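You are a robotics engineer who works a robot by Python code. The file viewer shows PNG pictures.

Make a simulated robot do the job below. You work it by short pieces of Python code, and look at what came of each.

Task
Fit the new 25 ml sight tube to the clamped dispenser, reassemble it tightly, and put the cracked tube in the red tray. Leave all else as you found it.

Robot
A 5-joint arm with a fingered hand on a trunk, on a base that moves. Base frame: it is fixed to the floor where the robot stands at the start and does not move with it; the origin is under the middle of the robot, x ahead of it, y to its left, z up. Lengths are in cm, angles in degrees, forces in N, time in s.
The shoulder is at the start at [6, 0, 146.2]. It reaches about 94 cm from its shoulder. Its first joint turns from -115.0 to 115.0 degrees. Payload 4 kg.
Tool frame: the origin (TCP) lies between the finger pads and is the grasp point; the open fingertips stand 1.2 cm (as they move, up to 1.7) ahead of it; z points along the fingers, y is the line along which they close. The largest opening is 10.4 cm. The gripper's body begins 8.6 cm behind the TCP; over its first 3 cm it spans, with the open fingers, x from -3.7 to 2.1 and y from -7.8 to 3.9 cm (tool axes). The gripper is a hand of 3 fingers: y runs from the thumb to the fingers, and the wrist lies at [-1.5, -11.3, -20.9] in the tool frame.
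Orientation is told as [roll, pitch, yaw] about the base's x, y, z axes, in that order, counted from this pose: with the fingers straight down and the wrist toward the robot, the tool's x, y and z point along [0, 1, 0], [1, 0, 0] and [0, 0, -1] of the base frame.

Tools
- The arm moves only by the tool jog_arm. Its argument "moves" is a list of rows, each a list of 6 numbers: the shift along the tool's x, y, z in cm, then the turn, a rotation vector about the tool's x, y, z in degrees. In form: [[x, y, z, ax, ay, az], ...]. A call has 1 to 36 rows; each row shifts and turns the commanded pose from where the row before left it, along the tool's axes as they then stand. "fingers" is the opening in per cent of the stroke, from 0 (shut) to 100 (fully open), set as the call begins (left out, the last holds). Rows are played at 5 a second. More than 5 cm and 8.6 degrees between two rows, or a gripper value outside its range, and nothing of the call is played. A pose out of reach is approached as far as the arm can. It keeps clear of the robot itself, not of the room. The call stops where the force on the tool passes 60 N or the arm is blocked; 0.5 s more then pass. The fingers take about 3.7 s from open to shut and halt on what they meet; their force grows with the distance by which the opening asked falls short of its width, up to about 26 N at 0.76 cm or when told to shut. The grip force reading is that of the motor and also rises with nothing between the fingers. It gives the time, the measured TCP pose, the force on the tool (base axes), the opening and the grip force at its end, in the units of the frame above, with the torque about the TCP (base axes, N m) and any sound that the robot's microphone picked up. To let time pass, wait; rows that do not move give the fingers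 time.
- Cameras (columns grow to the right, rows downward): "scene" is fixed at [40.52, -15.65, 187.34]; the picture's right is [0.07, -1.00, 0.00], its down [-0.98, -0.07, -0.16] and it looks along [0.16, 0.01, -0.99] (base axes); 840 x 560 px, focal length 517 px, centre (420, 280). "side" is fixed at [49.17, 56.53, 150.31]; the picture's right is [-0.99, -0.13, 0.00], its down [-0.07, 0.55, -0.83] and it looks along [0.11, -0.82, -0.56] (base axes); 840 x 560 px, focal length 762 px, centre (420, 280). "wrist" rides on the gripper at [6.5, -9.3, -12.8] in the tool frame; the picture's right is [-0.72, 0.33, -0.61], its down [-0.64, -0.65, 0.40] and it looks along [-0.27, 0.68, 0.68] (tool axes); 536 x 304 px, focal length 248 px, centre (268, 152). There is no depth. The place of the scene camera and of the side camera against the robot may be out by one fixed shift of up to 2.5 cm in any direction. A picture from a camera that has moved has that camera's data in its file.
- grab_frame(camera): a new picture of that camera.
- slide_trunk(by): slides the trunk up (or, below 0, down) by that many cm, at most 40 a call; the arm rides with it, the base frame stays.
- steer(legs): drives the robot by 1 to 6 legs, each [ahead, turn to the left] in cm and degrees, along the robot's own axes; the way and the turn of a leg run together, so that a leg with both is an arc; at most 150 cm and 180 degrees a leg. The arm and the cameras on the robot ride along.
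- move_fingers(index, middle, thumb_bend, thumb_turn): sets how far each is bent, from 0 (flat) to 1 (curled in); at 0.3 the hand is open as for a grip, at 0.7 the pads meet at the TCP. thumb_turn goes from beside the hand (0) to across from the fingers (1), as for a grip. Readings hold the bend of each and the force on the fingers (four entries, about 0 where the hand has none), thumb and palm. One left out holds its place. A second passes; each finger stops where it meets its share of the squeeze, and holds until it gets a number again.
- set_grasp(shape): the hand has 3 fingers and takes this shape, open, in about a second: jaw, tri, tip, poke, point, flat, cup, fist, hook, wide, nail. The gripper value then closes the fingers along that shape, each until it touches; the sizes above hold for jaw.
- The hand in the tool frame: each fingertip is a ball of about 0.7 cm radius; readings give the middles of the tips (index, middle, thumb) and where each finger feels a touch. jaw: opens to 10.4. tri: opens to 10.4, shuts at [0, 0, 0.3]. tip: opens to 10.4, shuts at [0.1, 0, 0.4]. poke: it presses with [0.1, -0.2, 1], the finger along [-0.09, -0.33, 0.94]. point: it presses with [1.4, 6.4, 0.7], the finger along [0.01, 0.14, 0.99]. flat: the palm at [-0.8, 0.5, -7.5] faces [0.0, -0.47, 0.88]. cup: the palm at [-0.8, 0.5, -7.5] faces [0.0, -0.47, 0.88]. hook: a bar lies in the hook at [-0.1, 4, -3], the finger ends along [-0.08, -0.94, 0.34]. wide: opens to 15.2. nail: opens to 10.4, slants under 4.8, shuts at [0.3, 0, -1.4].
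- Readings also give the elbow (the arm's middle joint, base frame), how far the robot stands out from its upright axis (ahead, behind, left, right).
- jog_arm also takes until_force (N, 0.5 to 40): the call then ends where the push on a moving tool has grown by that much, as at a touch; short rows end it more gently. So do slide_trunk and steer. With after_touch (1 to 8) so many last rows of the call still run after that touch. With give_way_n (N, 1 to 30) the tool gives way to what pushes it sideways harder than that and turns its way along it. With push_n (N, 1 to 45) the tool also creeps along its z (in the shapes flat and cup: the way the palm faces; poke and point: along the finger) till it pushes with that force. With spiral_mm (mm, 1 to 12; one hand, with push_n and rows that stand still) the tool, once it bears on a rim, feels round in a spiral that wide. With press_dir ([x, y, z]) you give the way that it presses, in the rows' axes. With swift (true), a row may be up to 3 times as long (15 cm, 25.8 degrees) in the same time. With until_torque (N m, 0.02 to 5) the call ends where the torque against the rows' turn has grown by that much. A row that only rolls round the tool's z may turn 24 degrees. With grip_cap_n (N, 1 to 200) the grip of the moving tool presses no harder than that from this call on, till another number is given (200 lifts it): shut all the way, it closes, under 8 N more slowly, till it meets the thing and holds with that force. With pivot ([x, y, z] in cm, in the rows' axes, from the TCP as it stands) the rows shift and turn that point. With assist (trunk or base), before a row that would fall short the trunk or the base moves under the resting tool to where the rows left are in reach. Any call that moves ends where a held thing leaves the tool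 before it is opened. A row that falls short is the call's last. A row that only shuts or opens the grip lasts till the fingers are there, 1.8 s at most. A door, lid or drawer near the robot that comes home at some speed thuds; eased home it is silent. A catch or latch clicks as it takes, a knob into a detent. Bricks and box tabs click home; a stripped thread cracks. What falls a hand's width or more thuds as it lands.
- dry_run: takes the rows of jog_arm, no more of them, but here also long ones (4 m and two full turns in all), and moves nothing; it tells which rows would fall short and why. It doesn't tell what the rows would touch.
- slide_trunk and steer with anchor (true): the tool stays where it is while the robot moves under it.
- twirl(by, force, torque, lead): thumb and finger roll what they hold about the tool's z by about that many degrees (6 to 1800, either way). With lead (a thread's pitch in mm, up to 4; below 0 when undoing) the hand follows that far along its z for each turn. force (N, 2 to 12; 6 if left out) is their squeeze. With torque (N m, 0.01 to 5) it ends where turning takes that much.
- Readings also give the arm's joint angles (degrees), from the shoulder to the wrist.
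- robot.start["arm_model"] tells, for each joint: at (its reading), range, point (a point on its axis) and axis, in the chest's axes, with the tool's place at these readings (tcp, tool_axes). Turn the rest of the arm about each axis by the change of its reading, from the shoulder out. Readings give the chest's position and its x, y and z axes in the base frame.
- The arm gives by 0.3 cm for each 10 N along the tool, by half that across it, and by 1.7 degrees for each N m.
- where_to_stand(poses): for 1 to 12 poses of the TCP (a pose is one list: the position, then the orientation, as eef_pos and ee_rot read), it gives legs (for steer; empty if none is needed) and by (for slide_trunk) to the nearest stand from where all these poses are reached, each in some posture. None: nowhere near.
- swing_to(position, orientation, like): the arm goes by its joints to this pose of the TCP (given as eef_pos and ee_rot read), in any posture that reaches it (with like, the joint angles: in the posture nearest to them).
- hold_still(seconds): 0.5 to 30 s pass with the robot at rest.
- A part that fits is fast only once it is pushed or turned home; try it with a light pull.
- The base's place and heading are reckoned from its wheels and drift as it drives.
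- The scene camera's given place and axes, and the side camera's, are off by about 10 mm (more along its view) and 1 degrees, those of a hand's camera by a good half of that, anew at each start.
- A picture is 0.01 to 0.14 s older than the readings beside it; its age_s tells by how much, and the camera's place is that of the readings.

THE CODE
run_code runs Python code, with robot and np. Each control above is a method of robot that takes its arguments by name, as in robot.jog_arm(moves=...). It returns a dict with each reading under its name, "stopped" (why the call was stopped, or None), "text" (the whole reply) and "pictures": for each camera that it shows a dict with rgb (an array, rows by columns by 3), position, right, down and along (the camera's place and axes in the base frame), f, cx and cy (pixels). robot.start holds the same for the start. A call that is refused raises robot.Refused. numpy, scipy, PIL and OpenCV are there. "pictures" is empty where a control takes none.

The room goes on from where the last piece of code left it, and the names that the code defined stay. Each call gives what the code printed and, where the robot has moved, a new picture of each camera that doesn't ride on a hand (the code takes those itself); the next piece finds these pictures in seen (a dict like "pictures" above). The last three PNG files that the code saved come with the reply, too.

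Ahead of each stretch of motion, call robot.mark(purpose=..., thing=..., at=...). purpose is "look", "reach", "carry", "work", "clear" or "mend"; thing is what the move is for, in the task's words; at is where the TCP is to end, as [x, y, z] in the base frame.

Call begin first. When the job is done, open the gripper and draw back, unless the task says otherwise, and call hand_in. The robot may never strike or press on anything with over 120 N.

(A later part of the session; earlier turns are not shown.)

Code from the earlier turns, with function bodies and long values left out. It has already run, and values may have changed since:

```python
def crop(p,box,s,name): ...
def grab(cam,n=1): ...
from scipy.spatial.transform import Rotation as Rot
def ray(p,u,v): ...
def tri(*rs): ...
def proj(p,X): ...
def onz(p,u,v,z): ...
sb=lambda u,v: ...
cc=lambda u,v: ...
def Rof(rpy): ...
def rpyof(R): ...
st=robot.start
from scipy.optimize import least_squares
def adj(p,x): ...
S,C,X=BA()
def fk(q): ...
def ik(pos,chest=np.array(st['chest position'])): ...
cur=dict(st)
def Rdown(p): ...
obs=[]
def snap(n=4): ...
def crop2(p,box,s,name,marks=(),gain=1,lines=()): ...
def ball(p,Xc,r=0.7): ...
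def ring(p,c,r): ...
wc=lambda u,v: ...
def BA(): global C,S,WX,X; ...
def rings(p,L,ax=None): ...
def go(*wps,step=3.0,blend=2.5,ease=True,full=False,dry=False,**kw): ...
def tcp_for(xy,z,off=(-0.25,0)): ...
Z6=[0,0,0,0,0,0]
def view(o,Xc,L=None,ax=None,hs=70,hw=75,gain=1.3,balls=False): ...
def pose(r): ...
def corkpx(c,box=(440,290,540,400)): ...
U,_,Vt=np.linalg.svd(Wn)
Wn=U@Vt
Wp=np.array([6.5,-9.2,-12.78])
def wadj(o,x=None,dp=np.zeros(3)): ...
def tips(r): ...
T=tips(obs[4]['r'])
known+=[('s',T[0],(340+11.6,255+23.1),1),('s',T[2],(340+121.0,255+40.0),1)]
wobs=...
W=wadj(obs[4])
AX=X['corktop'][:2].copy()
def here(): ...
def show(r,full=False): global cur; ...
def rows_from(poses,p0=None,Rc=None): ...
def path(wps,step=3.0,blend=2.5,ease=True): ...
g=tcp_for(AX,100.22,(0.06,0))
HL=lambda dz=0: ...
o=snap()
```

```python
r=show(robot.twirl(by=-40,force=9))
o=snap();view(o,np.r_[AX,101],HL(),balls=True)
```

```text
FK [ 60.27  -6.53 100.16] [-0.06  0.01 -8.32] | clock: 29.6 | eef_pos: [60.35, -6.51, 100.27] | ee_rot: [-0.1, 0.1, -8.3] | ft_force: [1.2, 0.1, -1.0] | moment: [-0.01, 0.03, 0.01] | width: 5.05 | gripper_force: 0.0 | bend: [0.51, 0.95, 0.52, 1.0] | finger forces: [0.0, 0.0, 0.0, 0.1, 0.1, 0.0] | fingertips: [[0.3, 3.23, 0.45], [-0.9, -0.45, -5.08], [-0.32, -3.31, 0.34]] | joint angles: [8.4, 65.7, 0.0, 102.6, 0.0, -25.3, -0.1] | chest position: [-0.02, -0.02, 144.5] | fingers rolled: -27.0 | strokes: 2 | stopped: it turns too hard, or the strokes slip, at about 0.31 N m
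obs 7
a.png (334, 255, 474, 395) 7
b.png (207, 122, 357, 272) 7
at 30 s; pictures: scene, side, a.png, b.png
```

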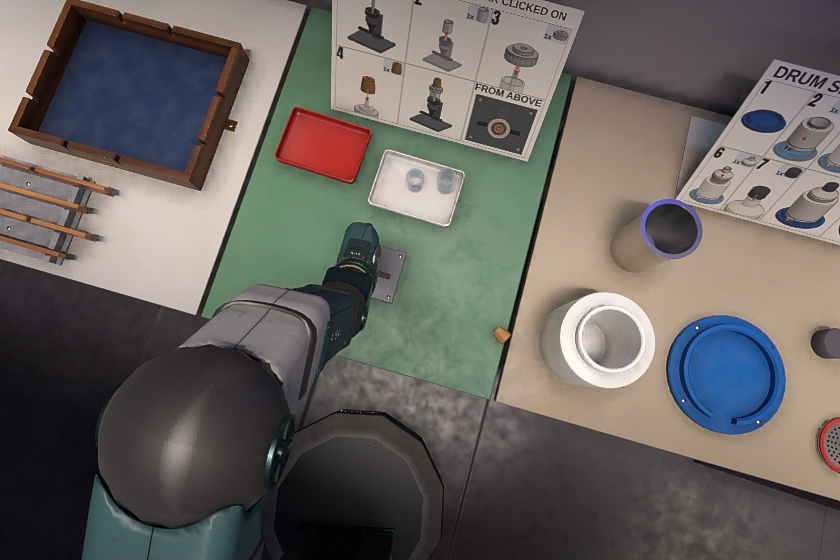

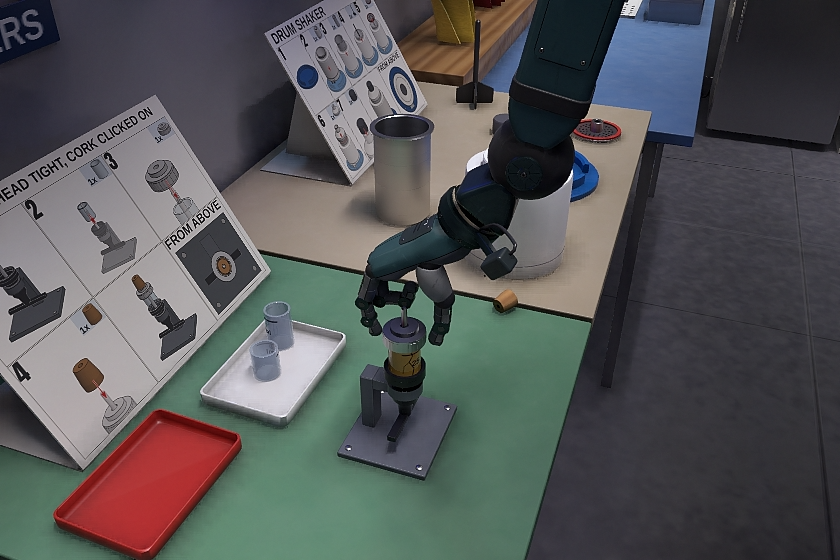

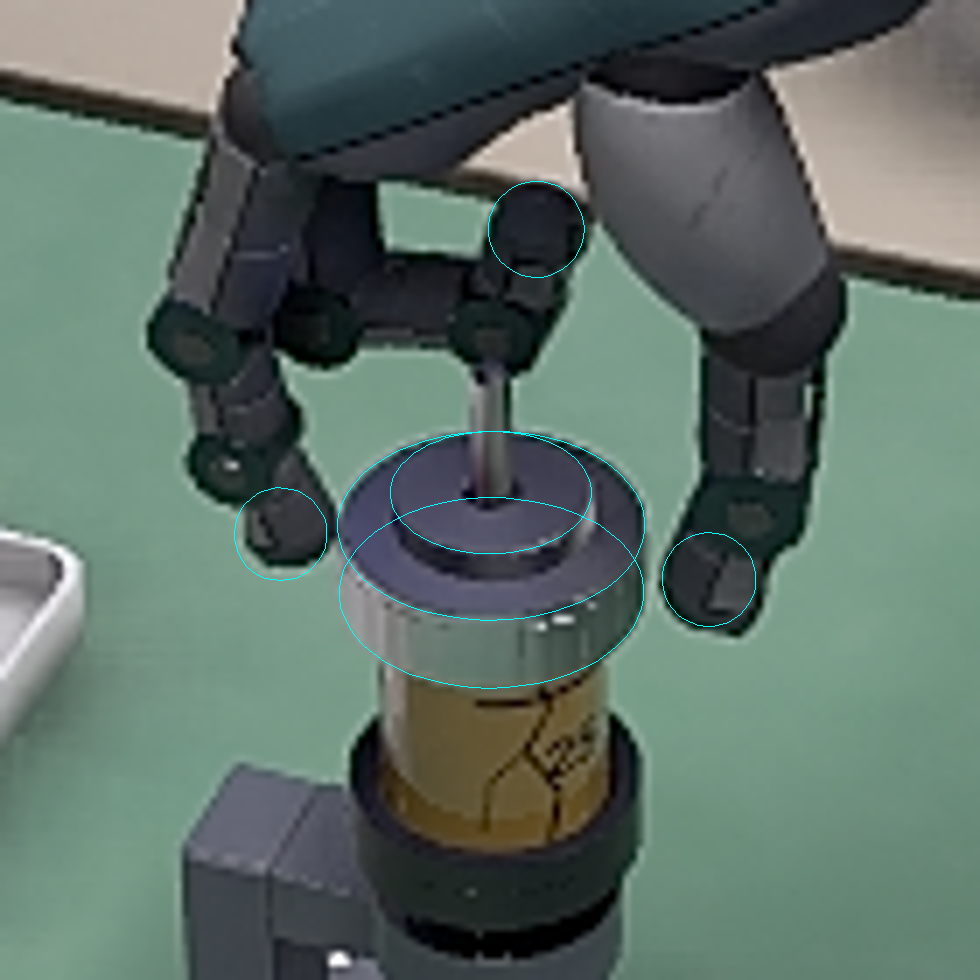

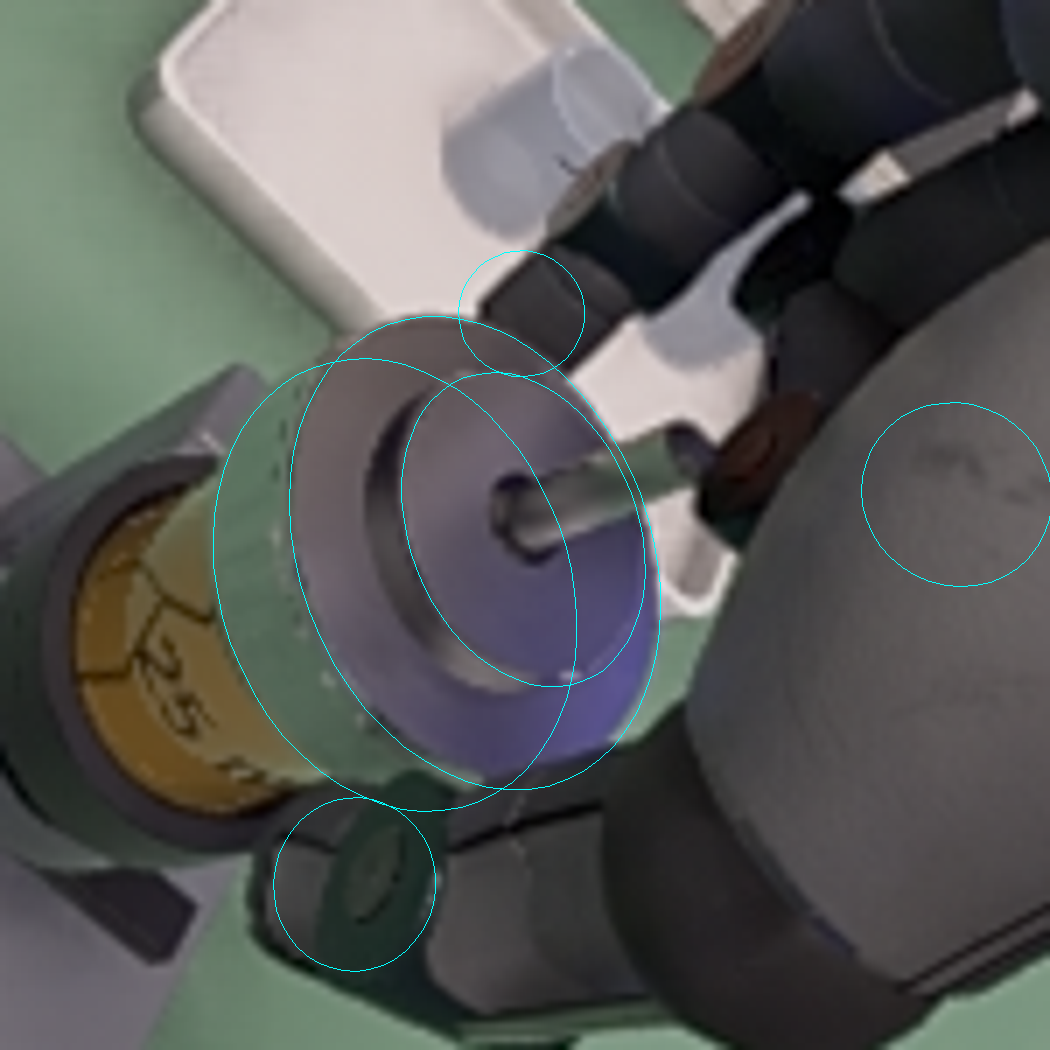

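```python
PC=np.array([0,-0.05,0.32])
yaw0=rpyof(Rdown(np.r_[AX,100]))[2]
def q7(v): return [v[0],v[1],0,v[2],0,v[3],v[4]]
def pinch_pose(c,psi):
    ch=np.array(cur['chest position']);a=np.radians(yaw0+psi);yd=np.array([np.cos(a),np.sin(a),0])
    def f(v):
        p,R=fk(q7(v));return np.r_[p+ch+R@PC-c,30*(R[:,1]-yd)]
    o=least_squares(f,[8,65,100,-25,0]);p,R=fk(q7(o.x));U,_,Vt=np.linalg.svd(R)
    return p+ch,U@Vt,o.x
for ps in(-40,-30,-15,0,15,30,40):
    p,R,v=pinch_pose(np.r_[AX,99.87],ps);print(ps,p,rpyof(R),v,R.T@(np.r_[AX,103.18]-p))
ps=list(np.linspace(0,-30,7)[1:])+list(np.linspace(-30,30,13)[1:])
rows=rows_from([pinch_pose(np.r_[AX,99.87],a)[:2] for a in ps])
print(np.linalg.norm(np.array(rows)[:,3:],axis=1));print(robot.dry_run(moves=rows)['text'])
```

```text
-40 [ 60.15  -6.65 100.13] [ 35.33   0.   -48.33] [ 10.83  71.44 108.18 -48.96  49.67] [ 1.91 -0.05 -2.38]
-30 [ 60.21  -6.62 100.16] [ 23.56   0.   -38.33] [ 10.39  68.1  106.49 -37.53  35.92] [ 1.32 -0.05 -2.71]
-15 [ 60.28  -6.56 100.18] [ 10.7    0.   -23.33] [  9.49  66.24 103.89 -28.43  17.44] [ 0.61 -0.05 -2.93]
0 [ 60.3   -6.5  100.19] [-0.03  0.   -8.33] [  8.37  65.68 102.57 -25.26  -0.05] [-0.   -0.05 -2.99]
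15 [ 60.3   -6.42 100.18] [-10.66   0.     6.67] [  7.12  65.7  102.96 -26.96 -17.37] [-0.61 -0.05 -2.93]
30 [ 60.26  -6.35 100.16] [-23.07   0.    21.67] [  5.8   66.58 105.14 -34.44 -35.28] [-1.3  -0.05 -2.73]
40 [ 60.2   -6.31 100.14] [-33.99   0.    31.67] [  4.9   68.56 107.33 -44.42 -48.24] [-1.85 -0.05 -2.42]
[6.12 6.13 6.22 6.35 6.55 6.86 6.86 6.55 6.35 6.22 6.13 6.09 6.09 6.12 6.18 6.29 6.46 6.72]
every row is in reach
fingertips at the last pose, as now bent (base frame): [[63.2, -5.1, 99.7], [59.5, -5.5, 105.1], [57.3, -7.9, 100.0]]
at 30 s; pictures: scene, side
```

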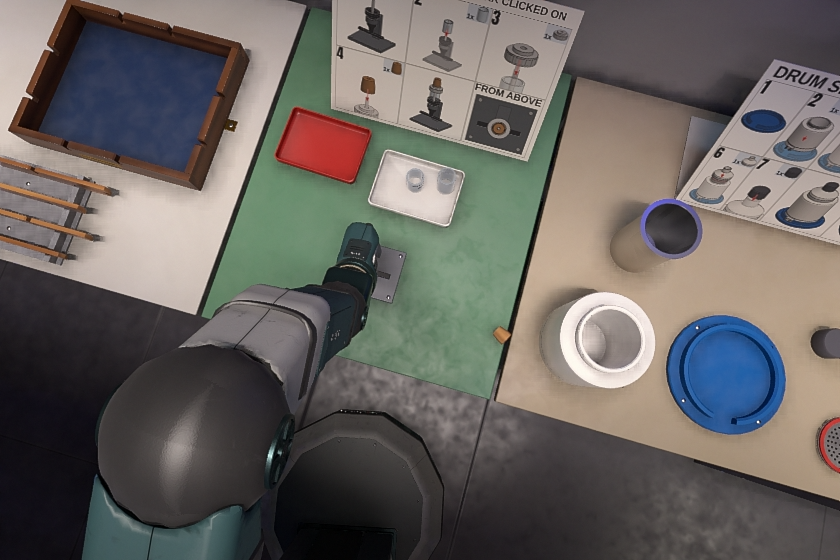

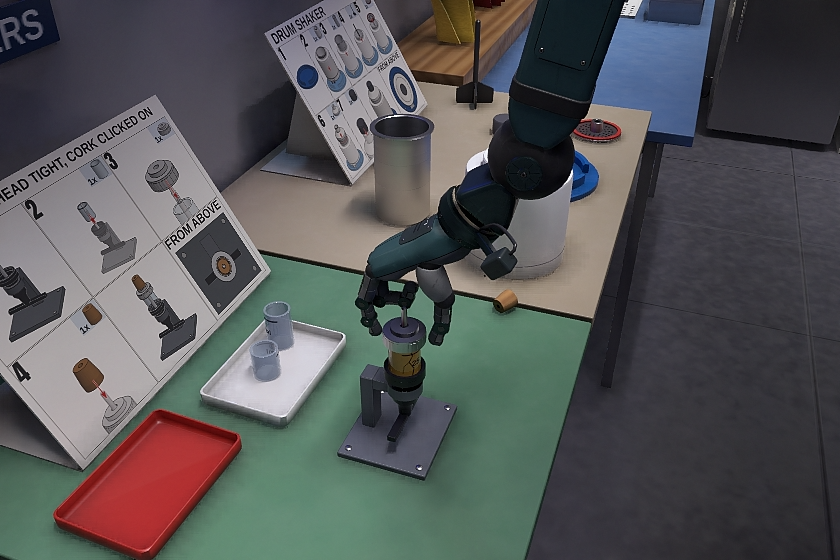

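```python
cmd=list(pose(cur)); psi=0.0; zc=99.85
def brief(r,tag=''):
    global cur
    cur=r;p,R=pose(r)
    ex=[l for l in r['text'].split('\n') if l.startswith(('heard','stopped','out of','touch','mean'))]
    print(tag,'t',r['clock'],p,rpyof(R),'F',r['ft_force'],'M',r['moment'],'w',r['width'],'g',r['gripper_force'],'ff',r['finger forces'],'tips',r['fingertips'][0],r['fingertips'][2],ex)
    return r
def swing(to,z=None,dstep=5.0,pre=0,post=0,**kw):
    global cmd,psi,zc
    z=zc if z is None else z
    n=max(1,int(np.ceil(abs(to-psi)/dstep)))
    P=[pinch_pose(np.r_[AX,zc+(z-zc)*s],psi+(to-psi)*s)[:2] for s in np.linspace(0,1,n+1)[1:]]
    r=brief(robot.jog_arm(moves=[Z6]*pre+rows_from(P,*cmd)+[Z6]*post,**kw),'swing %g'%to)
    if r['stopped']:
        cmd=list(pose(r));psi=np.degrees(np.arctan2(cmd[1][1,1],cmd[1][0,1]))-yaw0;zc=(cmd[0]+cmd[1]@PC)[2]
    else: cmd=list(P[-1]);psi=to;zc=z
    return r
def grip(f,n=1): return brief(robot.jog_arm(moves=[Z6]*n,fingers=0,grip_cap_n=f),'grip')
robot.mark(purpose='work',thing='dispenser head',at=[60.3,-6.5,100.2])
swing(-30,fingers=53)
grip(16,2)
swing(-18,dstep=3)
o=snap();view(o,np.r_[AX,101],HL(),balls=True)
```

```text
swing -30 t 31.3 [ 60.17  -6.62 100.18] [ 23.49   0.24 -38.39] F [0.4, -0.1, 0.3] M [-0.01, 0.02, -0.03] w 5.4 g 0.1 ff [0.0, 0.0, 0.0, 0.0, 0.0, 0.0] tips [0.03, 3.43, 0.39] [-0.03, -3.45, 0.36] []
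grip t 33.0 [ 60.24  -6.63 100.18] [ 23.37   0.18 -38.25] F [1.0, 0.0, 0.5] M [0.03, -0.02, 0.05] w 3.77 g 15.9 ff [15.4, 0.1, 0.1, 0.1, 14.8, 0.0] tips [-0.03, 2.59, 0.43] [0.02, -2.75, 0.23] ['mean force: [0.18, -0.2, -0.08]', 'touch: [[-0.01, 2.18, 0.47], -, [0.06, -2.27, 0.31]]']
swing -18 t 34.3 [ 60.27  -6.58 100.22] [ 12.97  -0.09 -26.25] F [0.0, 0.3, -0.1] M [0.04, 0.01, -0.05] w 3.7 g 15.8 ff [16.0, 0.0, 0.0, 0.0, 15.5, 0.0] tips [-0.1, 2.48, 0.4] [0.12, -2.75, 0.29] ['touch: [[-0.18, 2.25, 0.41], -, [0.07, -2.31, 0.3]]']
obs 8
a.png (334, 255, 474, 395) 7
b.png (203, 120, 353, 270) 7
at 34 s; pictures: scene, side, a.png, b.png
```

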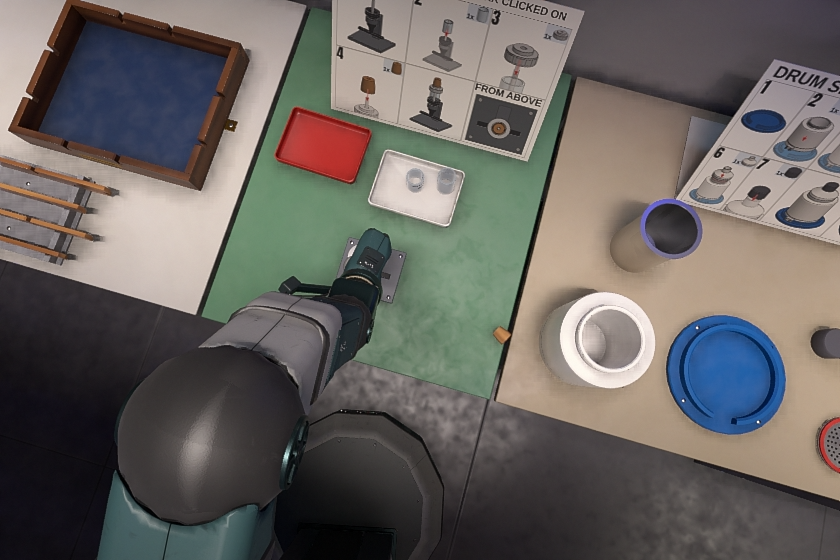

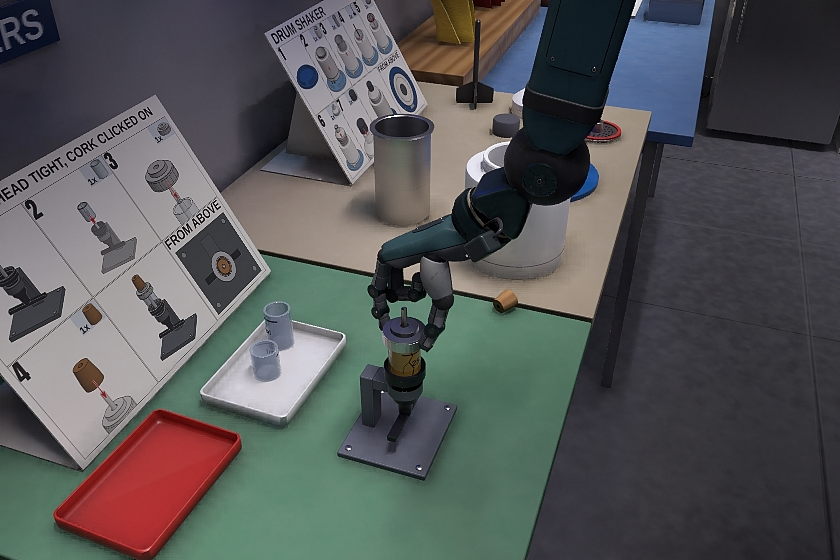

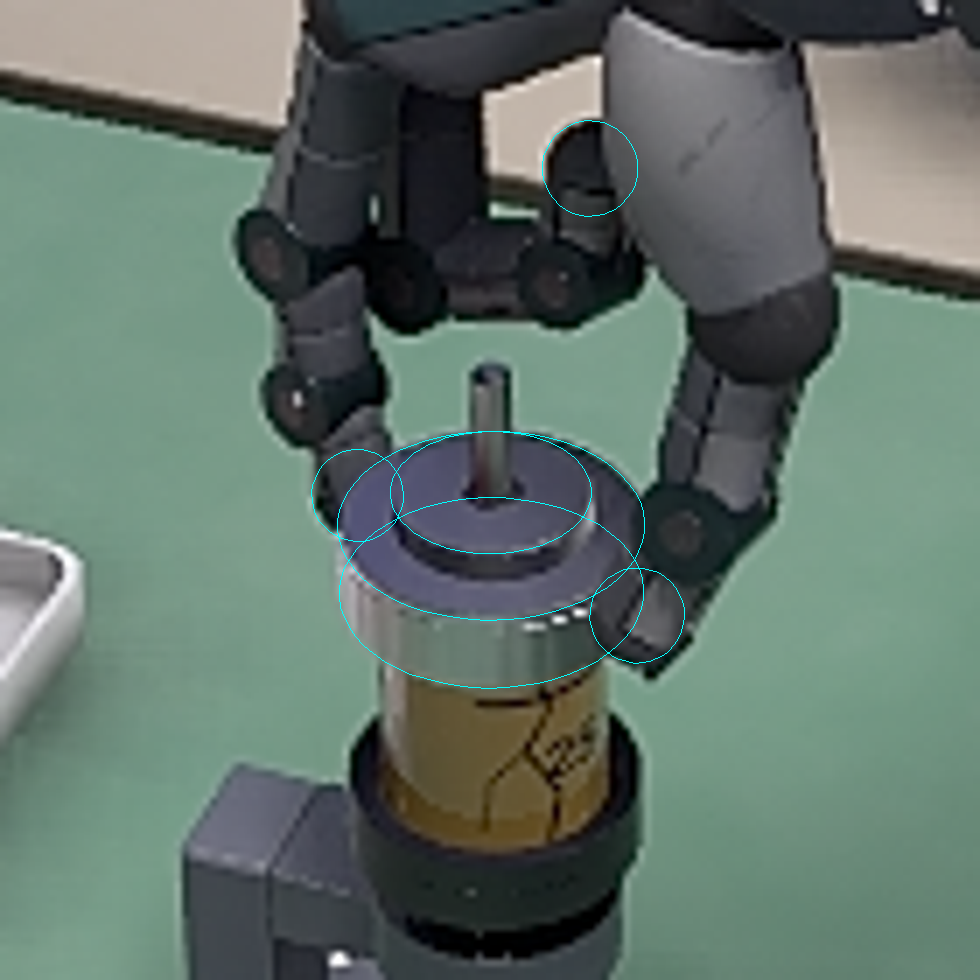

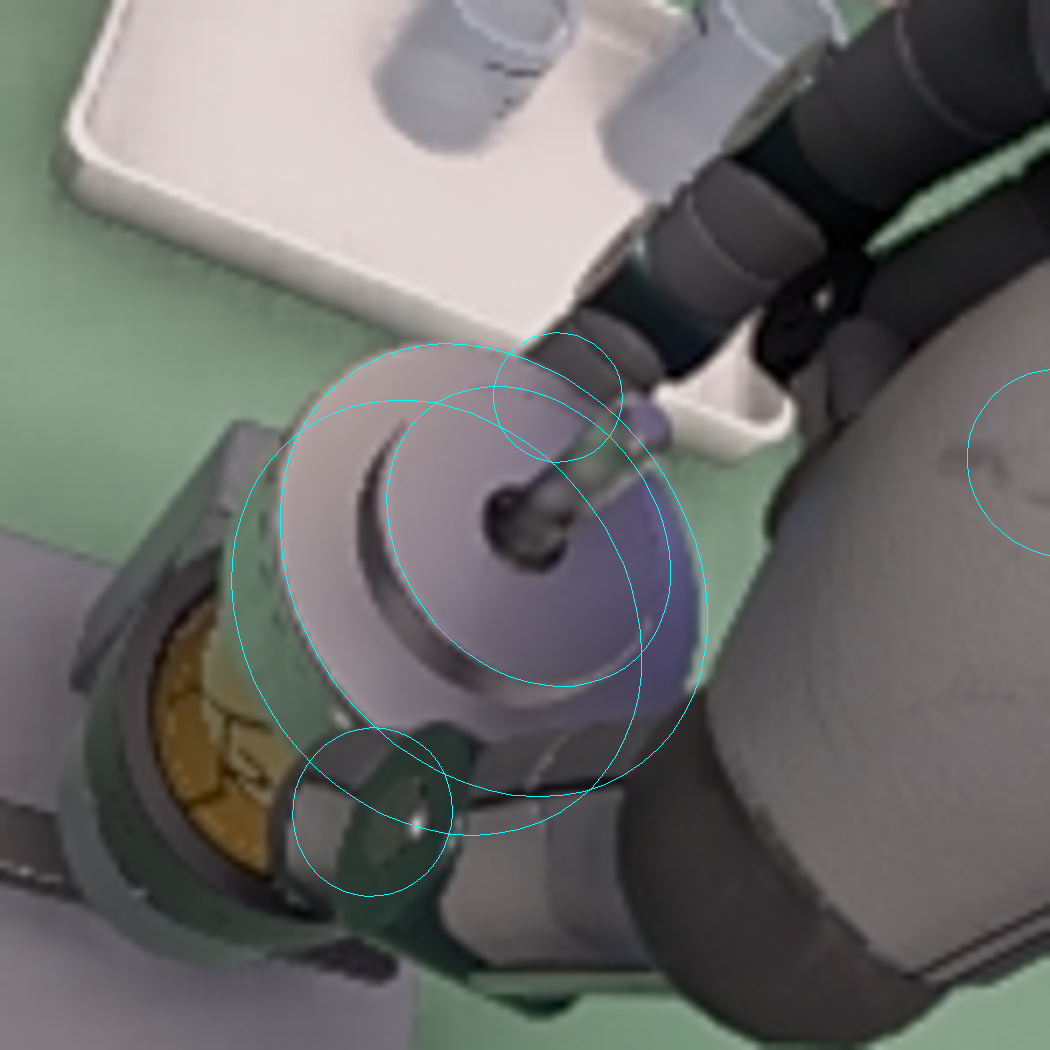

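```python
swing(30,z=99.9,grip_cap_n=10)
o=snap()
swing(-35,z=99.93,pre=1,fingers=49,dstep=5.5)
grip(10)
swing(35,z=100.0,dstep=5.5)
o=snap();view(o,np.r_[AX,101],HL(),balls=True)
```

```text
swing 30 t 36.7 [ 60.23  -6.31 100.17] [-22.9    0.06  21.54] F [1.6, 0.0, 0.4] M [0.06, -0.03, -0.04] w 3.83 g 10.5 ff [10.6, 0.1, 0.0, 0.0, 9.9, 0.0] tips [-0.1, 2.75, 0.43] [-0.04, -2.75, 0.27] ['touch: [[-0.03, 2.18, 0.35], -, [0.02, -2.22, 0.34]]']
obs 9
swing -35 t 40.4 [ 60.12  -6.58 100.22] [ 28.93   0.31 -43.46] F [0.5, -0.9, -0.5] M [-0.02, -0.03, 0.01] w 5.08 g 0.1 ff [0.1, 0.0, 0.0, 0.0, 0.0, 0.0] tips [0.05, 3.15, 0.4] [-0.01, -3.43, 0.35] []
grip t 41.7 [ 60.22  -6.61 100.24] [ 28.91   0.2  -43.39] F [0.1, -1.3, 0.1] M [0.03, 0.02, 0.04] w 3.95 g 10.3 ff [9.2, 0.0, 0.0, 0.1, 7.9, 0.1] tips [-0.02, 2.59, 0.46] [-0.01, -2.76, 0.31] ['mean force: [0.67, -0.51, -0.15]', 'touch: [[-0.15, 2.24, 0.41], -, [0.0, -2.25, 0.29]]']
swing 35 t 44.7 [ 60.28  -6.36 100.28] [-28.04   0.    26.55] F [1.0, -0.6, -1.4] M [0.07, -0.04, -0.05] w 3.86 g 9.9 ff [9.8, 0.0, 0.0, 0.1, 7.9, 0.1] tips [0.08, 2.64, 0.38] [-0.08, -2.79, 0.31] ['touch: [[0.1, 2.2, 0.43], -, [-0.11, -2.19, 0.3]]']
obs 10
a.png (334, 255, 474, 395) 7
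b.png (209, 127, 359, 277) 7
at 45 s; pictures: scene, side, a.png, b.png
```

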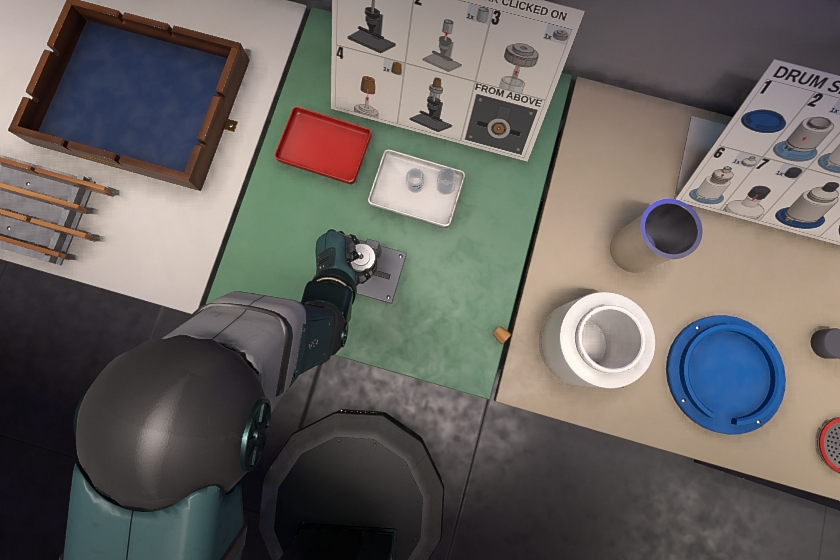

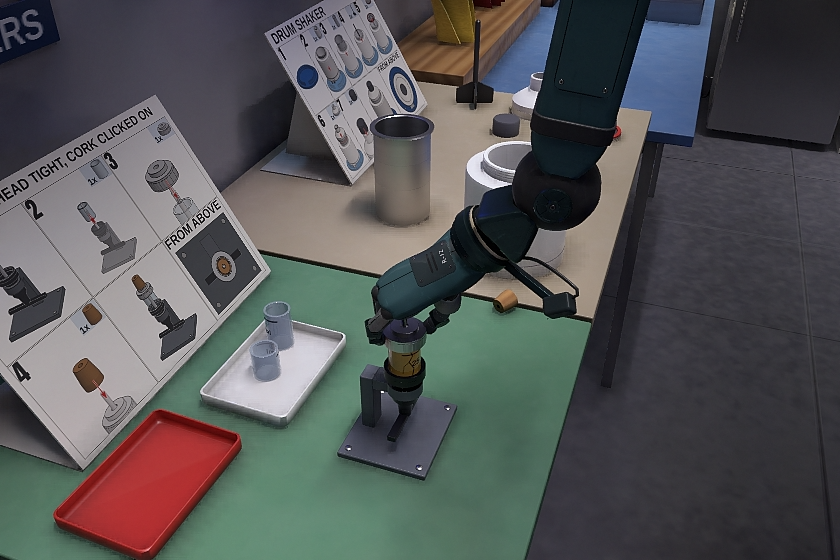

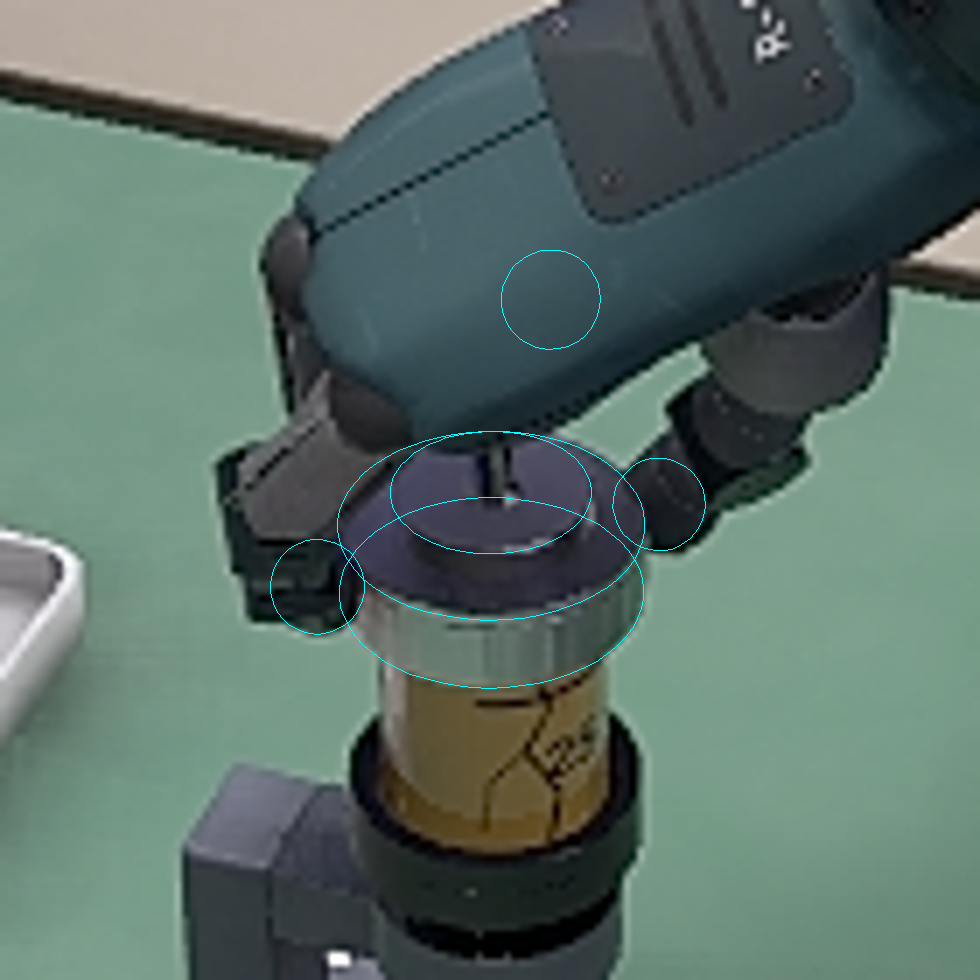

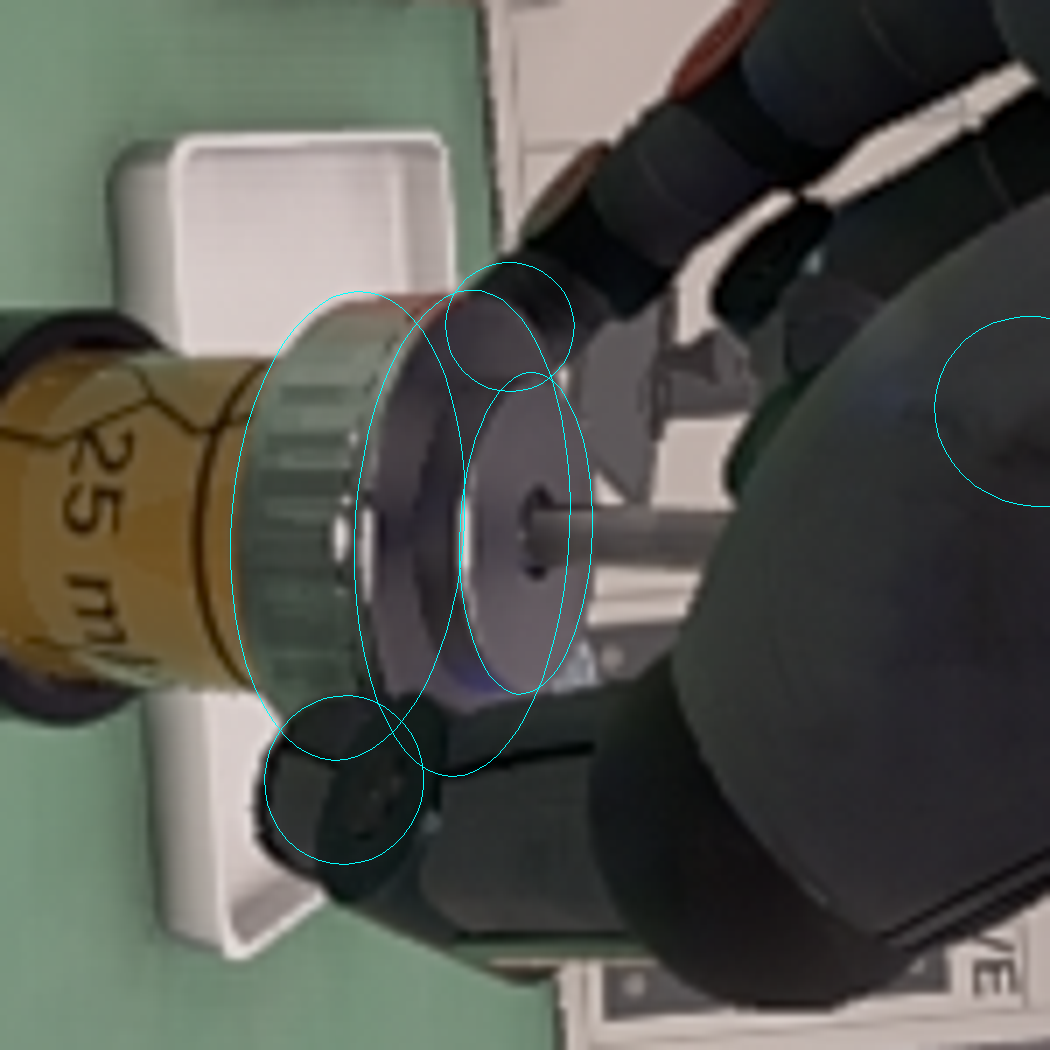

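```python
def head_edge(s):
    a=np.asarray(s['rgb'],float)[330:362,399:406].mean(1)
    y=a[:,2]; yel=(a[:,0]-a[:,2])/(a.sum(1))
    k=len(y)-1
    while k>0 and yel[k]>0.09:k-=1
    hi=y[k-3:k-1].mean();lo=y[k+3:k+4].mean()
    return 330+k-1+np.sum((y[k-1:k+3]-lo)/(hi-lo))
e0=head_edge(obs[6]['s']);ppc=(proj(S,np.r_[AX+[0,2.3],99])-proj(S,np.r_[AX+[0,2.3],100]))[1]
rise=lambda s:(e0-head_edge(s))/ppc
print(e0,ppc,[round(rise(o_['s']),3) for o_ in obs[5:]])
turned=145;h=rise(obs[-1]['s'])
def undo_stroke():
    global turned,h
    swing(-35,z=99.82+h,pre=1,fingers=49,dstep=5.5)
    grip(10)
    swing(35,z=zc+0.28,dstep=5.5);turned+=70
    h0=h;h=rise(grab('side',4));print('turned',turned,'rise',h)
    return h-h0
for i in range(2):
    if undo_stroke()>0.15:break
o=snap();view(o,np.r_[AX,101],HL(h))
```

```text
353.3120232473665 7.546969783316058 [np.float64(-0.007), np.float64(0.0), np.float64(0.015), np.float64(0.01), np.float64(-0.088), np.float64(-0.064)]
swing -35 t 48.6 [ 60.06  -6.58 100.03] [ 28.91  -0.06 -43.25] F [0.4, 0.8, 1.1] M [-0.01, -0.01, 0.0] w 5.11 g 0.0 ff [0.0, 0.1, 0.0, 0.0, 0.1, 0.0] tips [0.0, 3.3, 0.38] [-0.04, -3.34, 0.26] []
grip t 49.9 [ 60.14  -6.62 100.02] [ 28.85  -0.09 -43.19] F [0.4, -1.0, -0.5] M [0.01, 0.04, 0.05] w 4.07 g 10.2 ff [9.8, 0.0, 0.0, 0.1, 8.6, 0.0] tips [0.01, 2.69, 0.41] [0.01, -2.85, 0.33] ['mean force: [0.27, -0.42, 0.08]', 'touch: [[-0.06, 2.3, 0.21], -, [0.11, -2.17, 0.29]]']
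swing 35 t 53.0 [ 60.23  -6.37 100.17] [-27.87   0.14  26.48] F [0.1, 0.3, -2.5] M [0.06, 0.05, -0.02] w 3.88 g 10.6 ff [8.8, 0.0, 0.1, 0.0, 9.2, 0.1] tips [0.01, 2.69, 0.41] [0.01, -2.85, 0.33] ['touch: [[-0.15, 2.17, 0.44], -, [0.02, -2.21, 0.26]]']
turned 215 rise -0.041849822792664845
swing -35 t 56.9 [ 60.04  -6.58 100.05] [ 28.86   0.03 -43.25] F [0.5, -0.3, -0.1] M [0.0, -0.01, -0.03] w 5.19 g 0.1 ff [0.0, 0.0, 0.0, 0.0, 0.0, 0.1] tips [-0.01, 3.31, 0.43] [0.03, -3.39, 0.32] []
grip t 58.2 [ 60.1  -6.7 100.1] [ 28.91  -0.06 -43.36] F [-0.5, -1.4, 0.7] M [-0.05, 0.0, 0.02] w 4.12 g 10.2 ff [8.2, 0.0, 0.0, 0.0, 8.1, 0.1] tips [-0.04, 2.73, 0.42] [-0.07, -2.78, 0.38] ['mean force: [0.26, -0.19, 0.02]', 'touch: [[0.12, 2.31, 0.37], -, [0.1, -2.33, 0.39]]']
swing 35 t 61.3 [ 60.24  -6.29 100.22] [-28.04  -0.01  26.65] F [0.1, -1.5, -2.2] M [0.08, -0.02, -0.01] w 3.96 g 6.1 ff [5.5, 0.0, 0.0, 0.1, 5.9, 0.0] tips [-0.04, 2.73, 0.42] [-0.07, -2.78, 0.38] ['touch: [[0.03, 2.24, 0.35], -, [0.0, -2.3, 0.27]]']
turned 285 rise -0.03598744684507232
obs 11
a.png (334, 255, 474, 395) 7
b.png (210, 128, 360, 278) 7
at 61 s; pictures: scene, side, a.png, b.png
```

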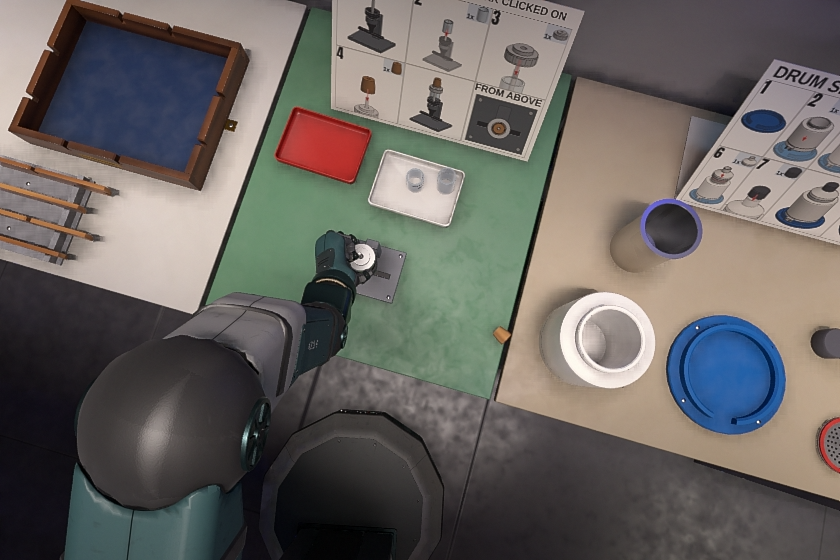

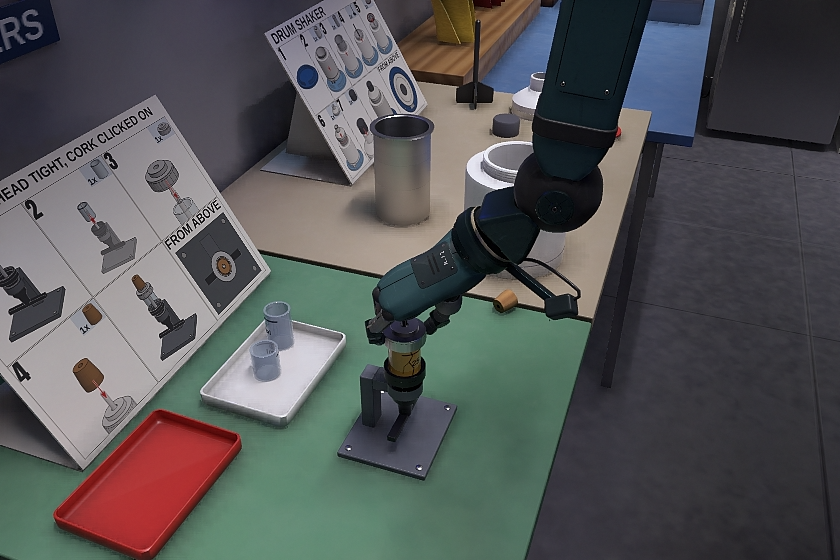

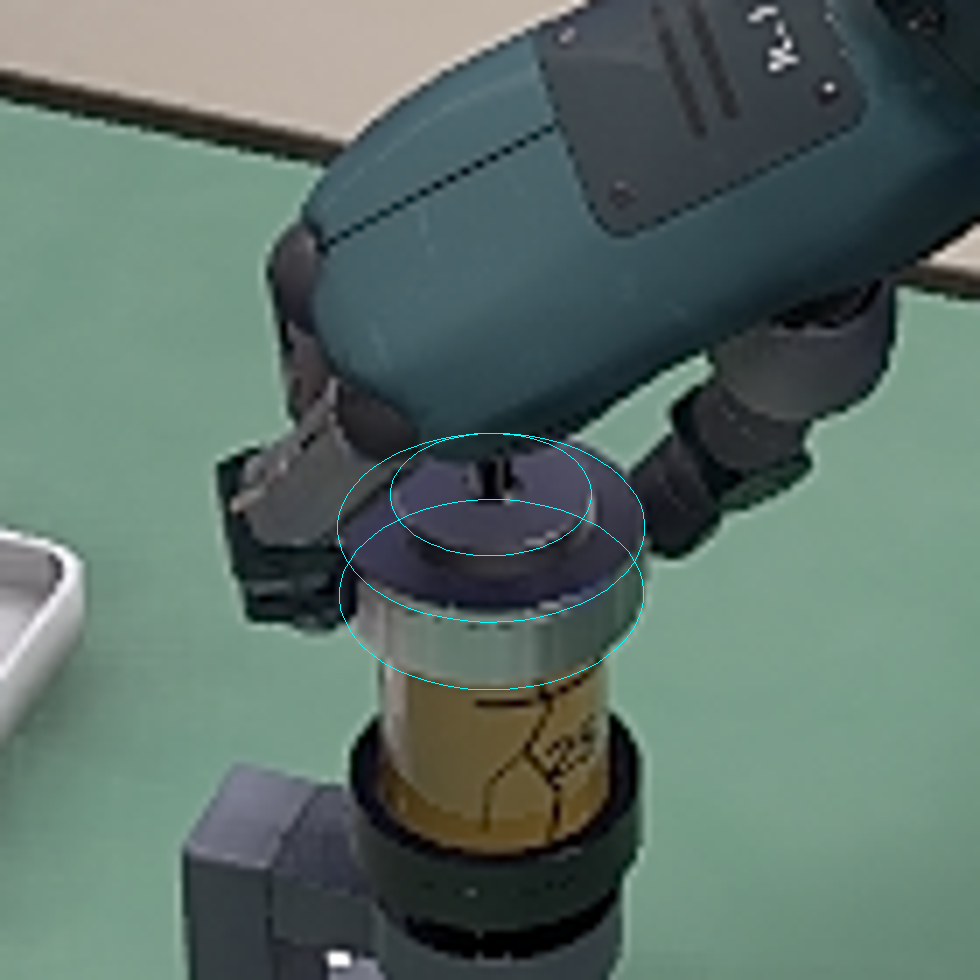

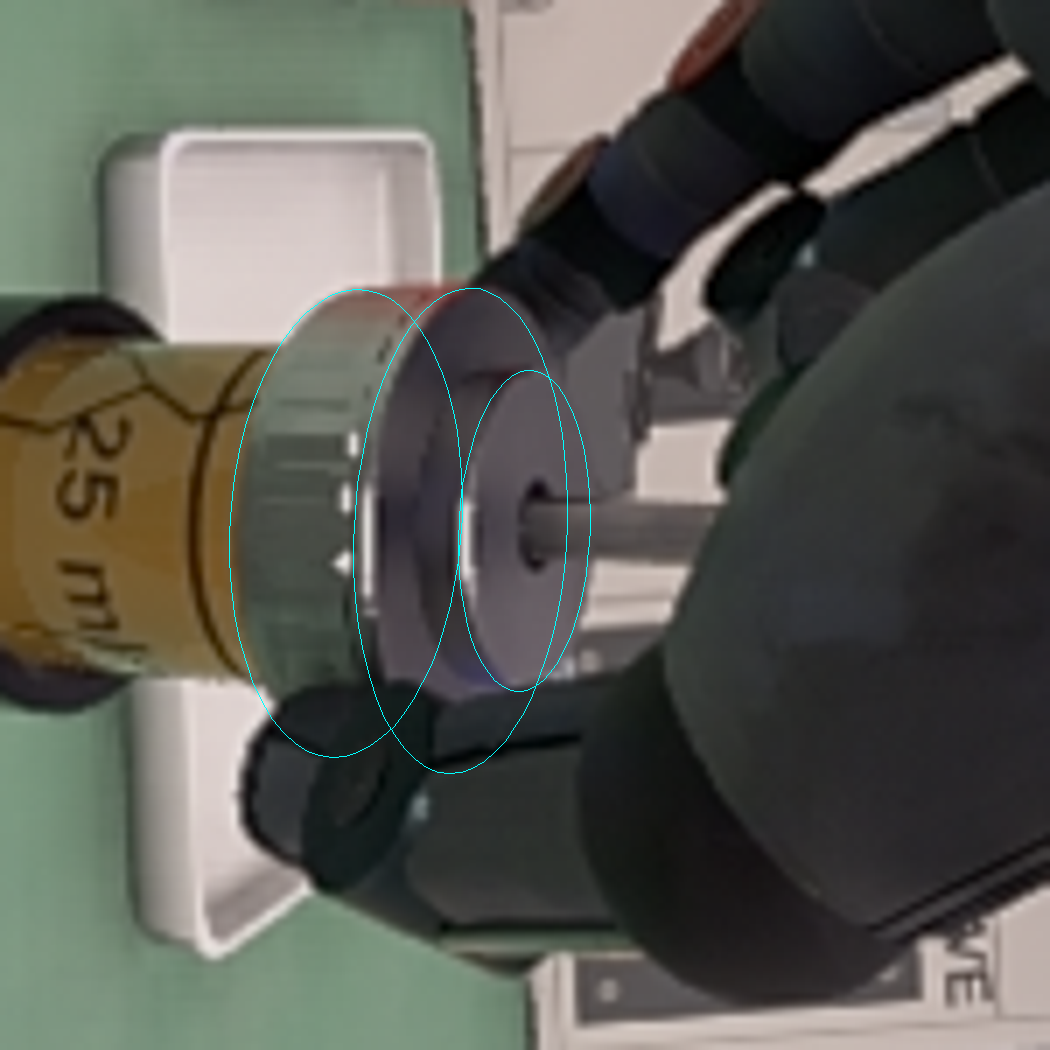

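```python
for i in (6,9,10,11):
    a=np.asarray(obs[i]['s']['rgb'],float)[338:360,397:402].mean(1)
    print(i,((a[:,0]-a[:,2])).round(0));print('  ',a[:,1].round(0))
def head_edge(s):
    a=np.asarray(s['rgb'],float)[325:360,397:402].mean(1)
    y=a[:,0]-a[:,2]; k=len(y)-1; ref=y[-4:].mean()
    while k>0 and y[k]>0.5*ref:k-=1
    return 325+k+(0.5*ref-y[k])/(y[k+1]-y[k])
e0=head_edge(obs[6]['s']);print(e0,[round(float(rise(o_['s'])),3) for o_ in obs[5:]])
```

```text
6 [-21. -24. -24. -23. -19. -13.  -9.  -8.  -8.  -9.  -9.  -9. -10.  -8.   2.  20.  34.  39.  39.  40.  40.  40.]
   [ 68.  65.  65.  66.  62. 103.  91.  99.  99.  99.  99.  99.  99.  98. 101.  66.  61.  60.  61.  61.  61.  61.]
9 [-8. -8. -8. -7. -7. -8. -8. -7. -7. -8. -8. -9. -9. -6.  5. 23. 35. 38. 39. 40. 40. 39.]
   [ 25.  28.  29.  25.  48. 103.  87.  95.  94.  94.  96.  96.  94.  96.  99.  61.  61.  60.  62.  61.  60.  61.]
10 [ -8.  -9.  -9.  -9.  -9.  -9.  -9. -10. -10. -10.  -9.  -9.  -9.  -6.   7.  26.  37.  39.  39.  40.  40.  39.]
   [ 22.  24.  24.  19.  45. 114.  65. 104.  99.  99. 100.  99.  99.  99.  99.  57.  62.  60.  61.  61.  61.  61.]
11 [-12. -13. -13. -12. -10. -10.  -9.  -9. -10.  -9.  -9.  -9.  -8.  -2.  13.  30.  38.  39.  39.  40.  40.  40.]
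   [ 20.  18.  16.  18.  81. 102.  83.  97.  96.  96.  97.  97.  97. 100.  84.  58.  62.  60.  62.  61.  61.  61.]
353.0175438596491 [-0.001, 0.0, 0.001, 0.004, 0.024, 0.045, 0.08]
at 61 s; pictures: none, as the robot has not moved
```

```python
def swing(to,z=None,dstep=8.0,pre=0,post=0,**kw):
    global cmd,psi,zc
    z=zc if z is None else z
    A=np.linspace(psi,to,200);ph=np.degrees(np.arcsin(0.72*np.tan(np.radians(A))))
    L=np.r_[0,np.cumsum(np.hypot(np.diff(A),np.diff(ph)))]
    n=max(1,int(np.ceil(L[-1]/dstep)),int(np.ceil(abs(z-zc)/0.6)))
    P=[pinch_pose(np.r_[AX,zc+(z-zc)*s],np.interp(s*L[-1],L,A))[:2] for s in np.linspace(0,1,n+1)[1:]]
    r=brief(robot.jog_arm(moves=[Z6]*pre+rows_from(P,*cmd)+[Z6]*post,**kw),'swing %g'%to)
    if r['stopped']:
        cmd=list(pose(r));psi=np.degrees(np.arctan2(cmd[1][1,1],cmd[1][0,1]))-yaw0;zc=(cmd[0]+cmd[1]@PC)[2]
    else: cmd=list(P[-1]);psi=to;zc=z
    return r
h=0.08
def undo_stroke():
    global turned,h
    swing(-40,z=99.8+h,pre=1,fingers=49)
    grip(9)
    r=swing(40,z=zc+0.28);turned+=80
    h0=h;h=rise(grab('side',3));print('turned',turned,'rise',h)
    return h-h0>0.08 or r['stopped'] or r['ft_force'][2]>-0.8
for i in range(4):
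    if undo_stroke():break
o=snap();view(o,np.r_[AX,101],HL(h))
```

```text
swing -40 t 65.2 [ 60.08  -6.71 100.07] [ 35.26   0.01 -48.36] F [0.1, 0.3, 0.2] M [-0.01, -0.03, 0.01] w 5.09 g 0.0 ff [0.1, 0.1, 0.0, 0.1, 0.0, 0.0] tips [-0.02, 3.35, 0.43] [-0.11, -3.39, 0.25] []
grip t 66.5 [ 60.16  -6.71 100.07] [ 35.31   0.05 -48.42] F [1.5, -0.8, -0.9] M [-0.01, 0.04, 0.02] w 3.97 g 9.2 ff [9.0, 0.1, 0.1, 0.0, 8.3, 0.1] tips [0.03, 2.59, 0.42] [-0.04, -2.9, 0.3] ['mean force: [0.43, -0.34, -0.03]', 'touch: [[0.0, 2.23, 0.38], -, [0.03, -2.35, 0.35]]']
swing 40 t 69.7 [ 60.24  -6.3  100.26] [-33.99   0.08  31.71] F [1.2, -0.3, -3.0] M [0.01, 0.0, -0.03] w 3.85 g 9.0 ff [9.4, 0.0, 0.0, 0.0, 7.9, 0.0] tips [0.0, 2.68, 0.45] [0.17, -2.72, 0.29] ['touch: [[0.04, 2.26, 0.38], -, [0.0, -2.35, 0.36]]']
turned 365 rise 0.11085546001085628
swing -40 t 73.7 [ 60.2   -6.73 100.23] [ 35.2    0.09 -48.36] F [0.5, 0.5, -0.4] M [-0.02, -0.01, 0.06] w 5.06 g 0.0 ff [0.0, 0.1, 0.0, 0.0, 0.0, 0.0] tips [-0.01, 3.21, 0.53] [-0.03, -3.39, 0.36] []
grip t 75.0 [ 60.23  -6.64 100.17] [ 35.19   0.09 -48.26] F [1.2, -0.5, -0.7] M [-0.04, -0.02, 0.05] w 4.03 g 8.9 ff [8.4, 0.0, 0.0, 0.1, 7.7, 0.1] tips [-0.05, 2.57, 0.36] [-0.02, -2.9, 0.27] ['mean force: [0.29, -0.13, -0.14]', 'touch: [[-0.04, 2.23, 0.25], -, [0.09, -2.27, 0.28]]']
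swing 40 t 78.2 [ 60.26  -6.29 100.35] [-33.82   0.2   31.64] F [1.8, 0.3, -1.2] M [0.08, -0.03, -0.02] w 3.81 g 9.0 ff [8.3, 0.1, 0.0, 0.0, 7.2, 0.0] tips [-0.05, 2.57, 0.36] [-0.01, -2.77, 0.29] ['touch: [[-0.07, 2.25, 0.36], -, [0.03, -2.28, 0.38]]']
turned 445 rise 0.14364086841951557
swing -40 t 82.2 [ 60.2   -6.72 100.23] [ 35.2    0.09 -48.36] F [-0.3, 0.8, -0.1] M [-0.03, 0.02, -0.01] w 5.11 g 0.0 ff [0.0, 0.0, 0.0, 0.0, 0.1, 0.0] tips [0.08, 3.34, 0.37] [-0.05, -3.29, 0.28] []
grip t 83.5 [ 60.25  -6.73 100.15] [ 35.25   0.   -48.35] F [-0.6, 1.2, 0.6] M [-0.01, 0.0, 0.01] w 3.89 g 8.6 ff [7.7, 0.0, 0.0, 0.0, 8.4, 0.0] tips [-0.03, 2.63, 0.38] [0.03, -2.87, 0.32] ['mean force: [-0.33, 0.36, 0.2]', 'touch: [[-0.02, 2.1, 0.42], -, [-0.06, -2.42, 0.33]]']
swing 40 t 86.7 [ 60.29  -6.29 100.31] [-33.99  -0.17  31.57] F [0.9, -0.7, -3.1] M [0.05, -0.03, -0.04] w 3.6 g 9.0 ff [9.0, 0.1, 0.0, 0.1, 8.6, 0.0] tips [0.03, 2.51, 0.54] [0.03, -2.87, 0.32] ['touch: [[0.14, 2.28, 0.38], -, [-0.11, -2.33, 0.41]]']
turned 525 rise 0.17019061405709573
swing -40 t 90.7 [ 60.24  -6.64 100.27] [ 35.19   0.21 -48.32] F [-0.3, -0.3, -0.4] M [0.0, 0.01, 0.0] w 5.19 g 0.0 ff [0.0, 0.0, 0.0, 0.1, 0.0, 0.1] tips [0.01, 3.28, 0.37] [-0.05, -3.39, 0.28] []
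grip t 92.0 [ 60.26  -6.64 100.2 ] [ 35.13   0.17 -48.26] F [0.3, -0.2, -0.7] M [-0.01, -0.01, 0.05] w 4.07 g 9.1 ff [9.2, 0.0, 0.1, 0.0, 8.2, 0.0] tips [-0.02, 2.57, 0.42] [0.02, -2.86, 0.26] ['mean force: [0.19, -0.14, 0.16]', 'touch: [[-0.13, 2.18, 0.22], -, [0.15, -2.4, 0.29]]']
swing 40 t 95.3 [ 60.27  -6.31 100.38] [-33.87   0.11  31.63] F [-0.3, 0.5, -3.0] M [0.0, 0.04, -0.03] w 3.85 g 8.8 ff [7.7, 0.1, 0.1, 0.1, 8.2, 0.0] tips [-0.02, 2.57, 0.42] [0.02, -2.86, 0.26] ['touch: [[-0.02, 2.23, 0.46], -, [-0.02, -2.28, 0.26]]']
turned 605 rise 0.19001778188637494
obs 12
a.png (334, 255, 474, 395) 7
b.png (208, 129, 358, 279) 7
at 95 s; pictures: scene, side, a.png, b.png
```

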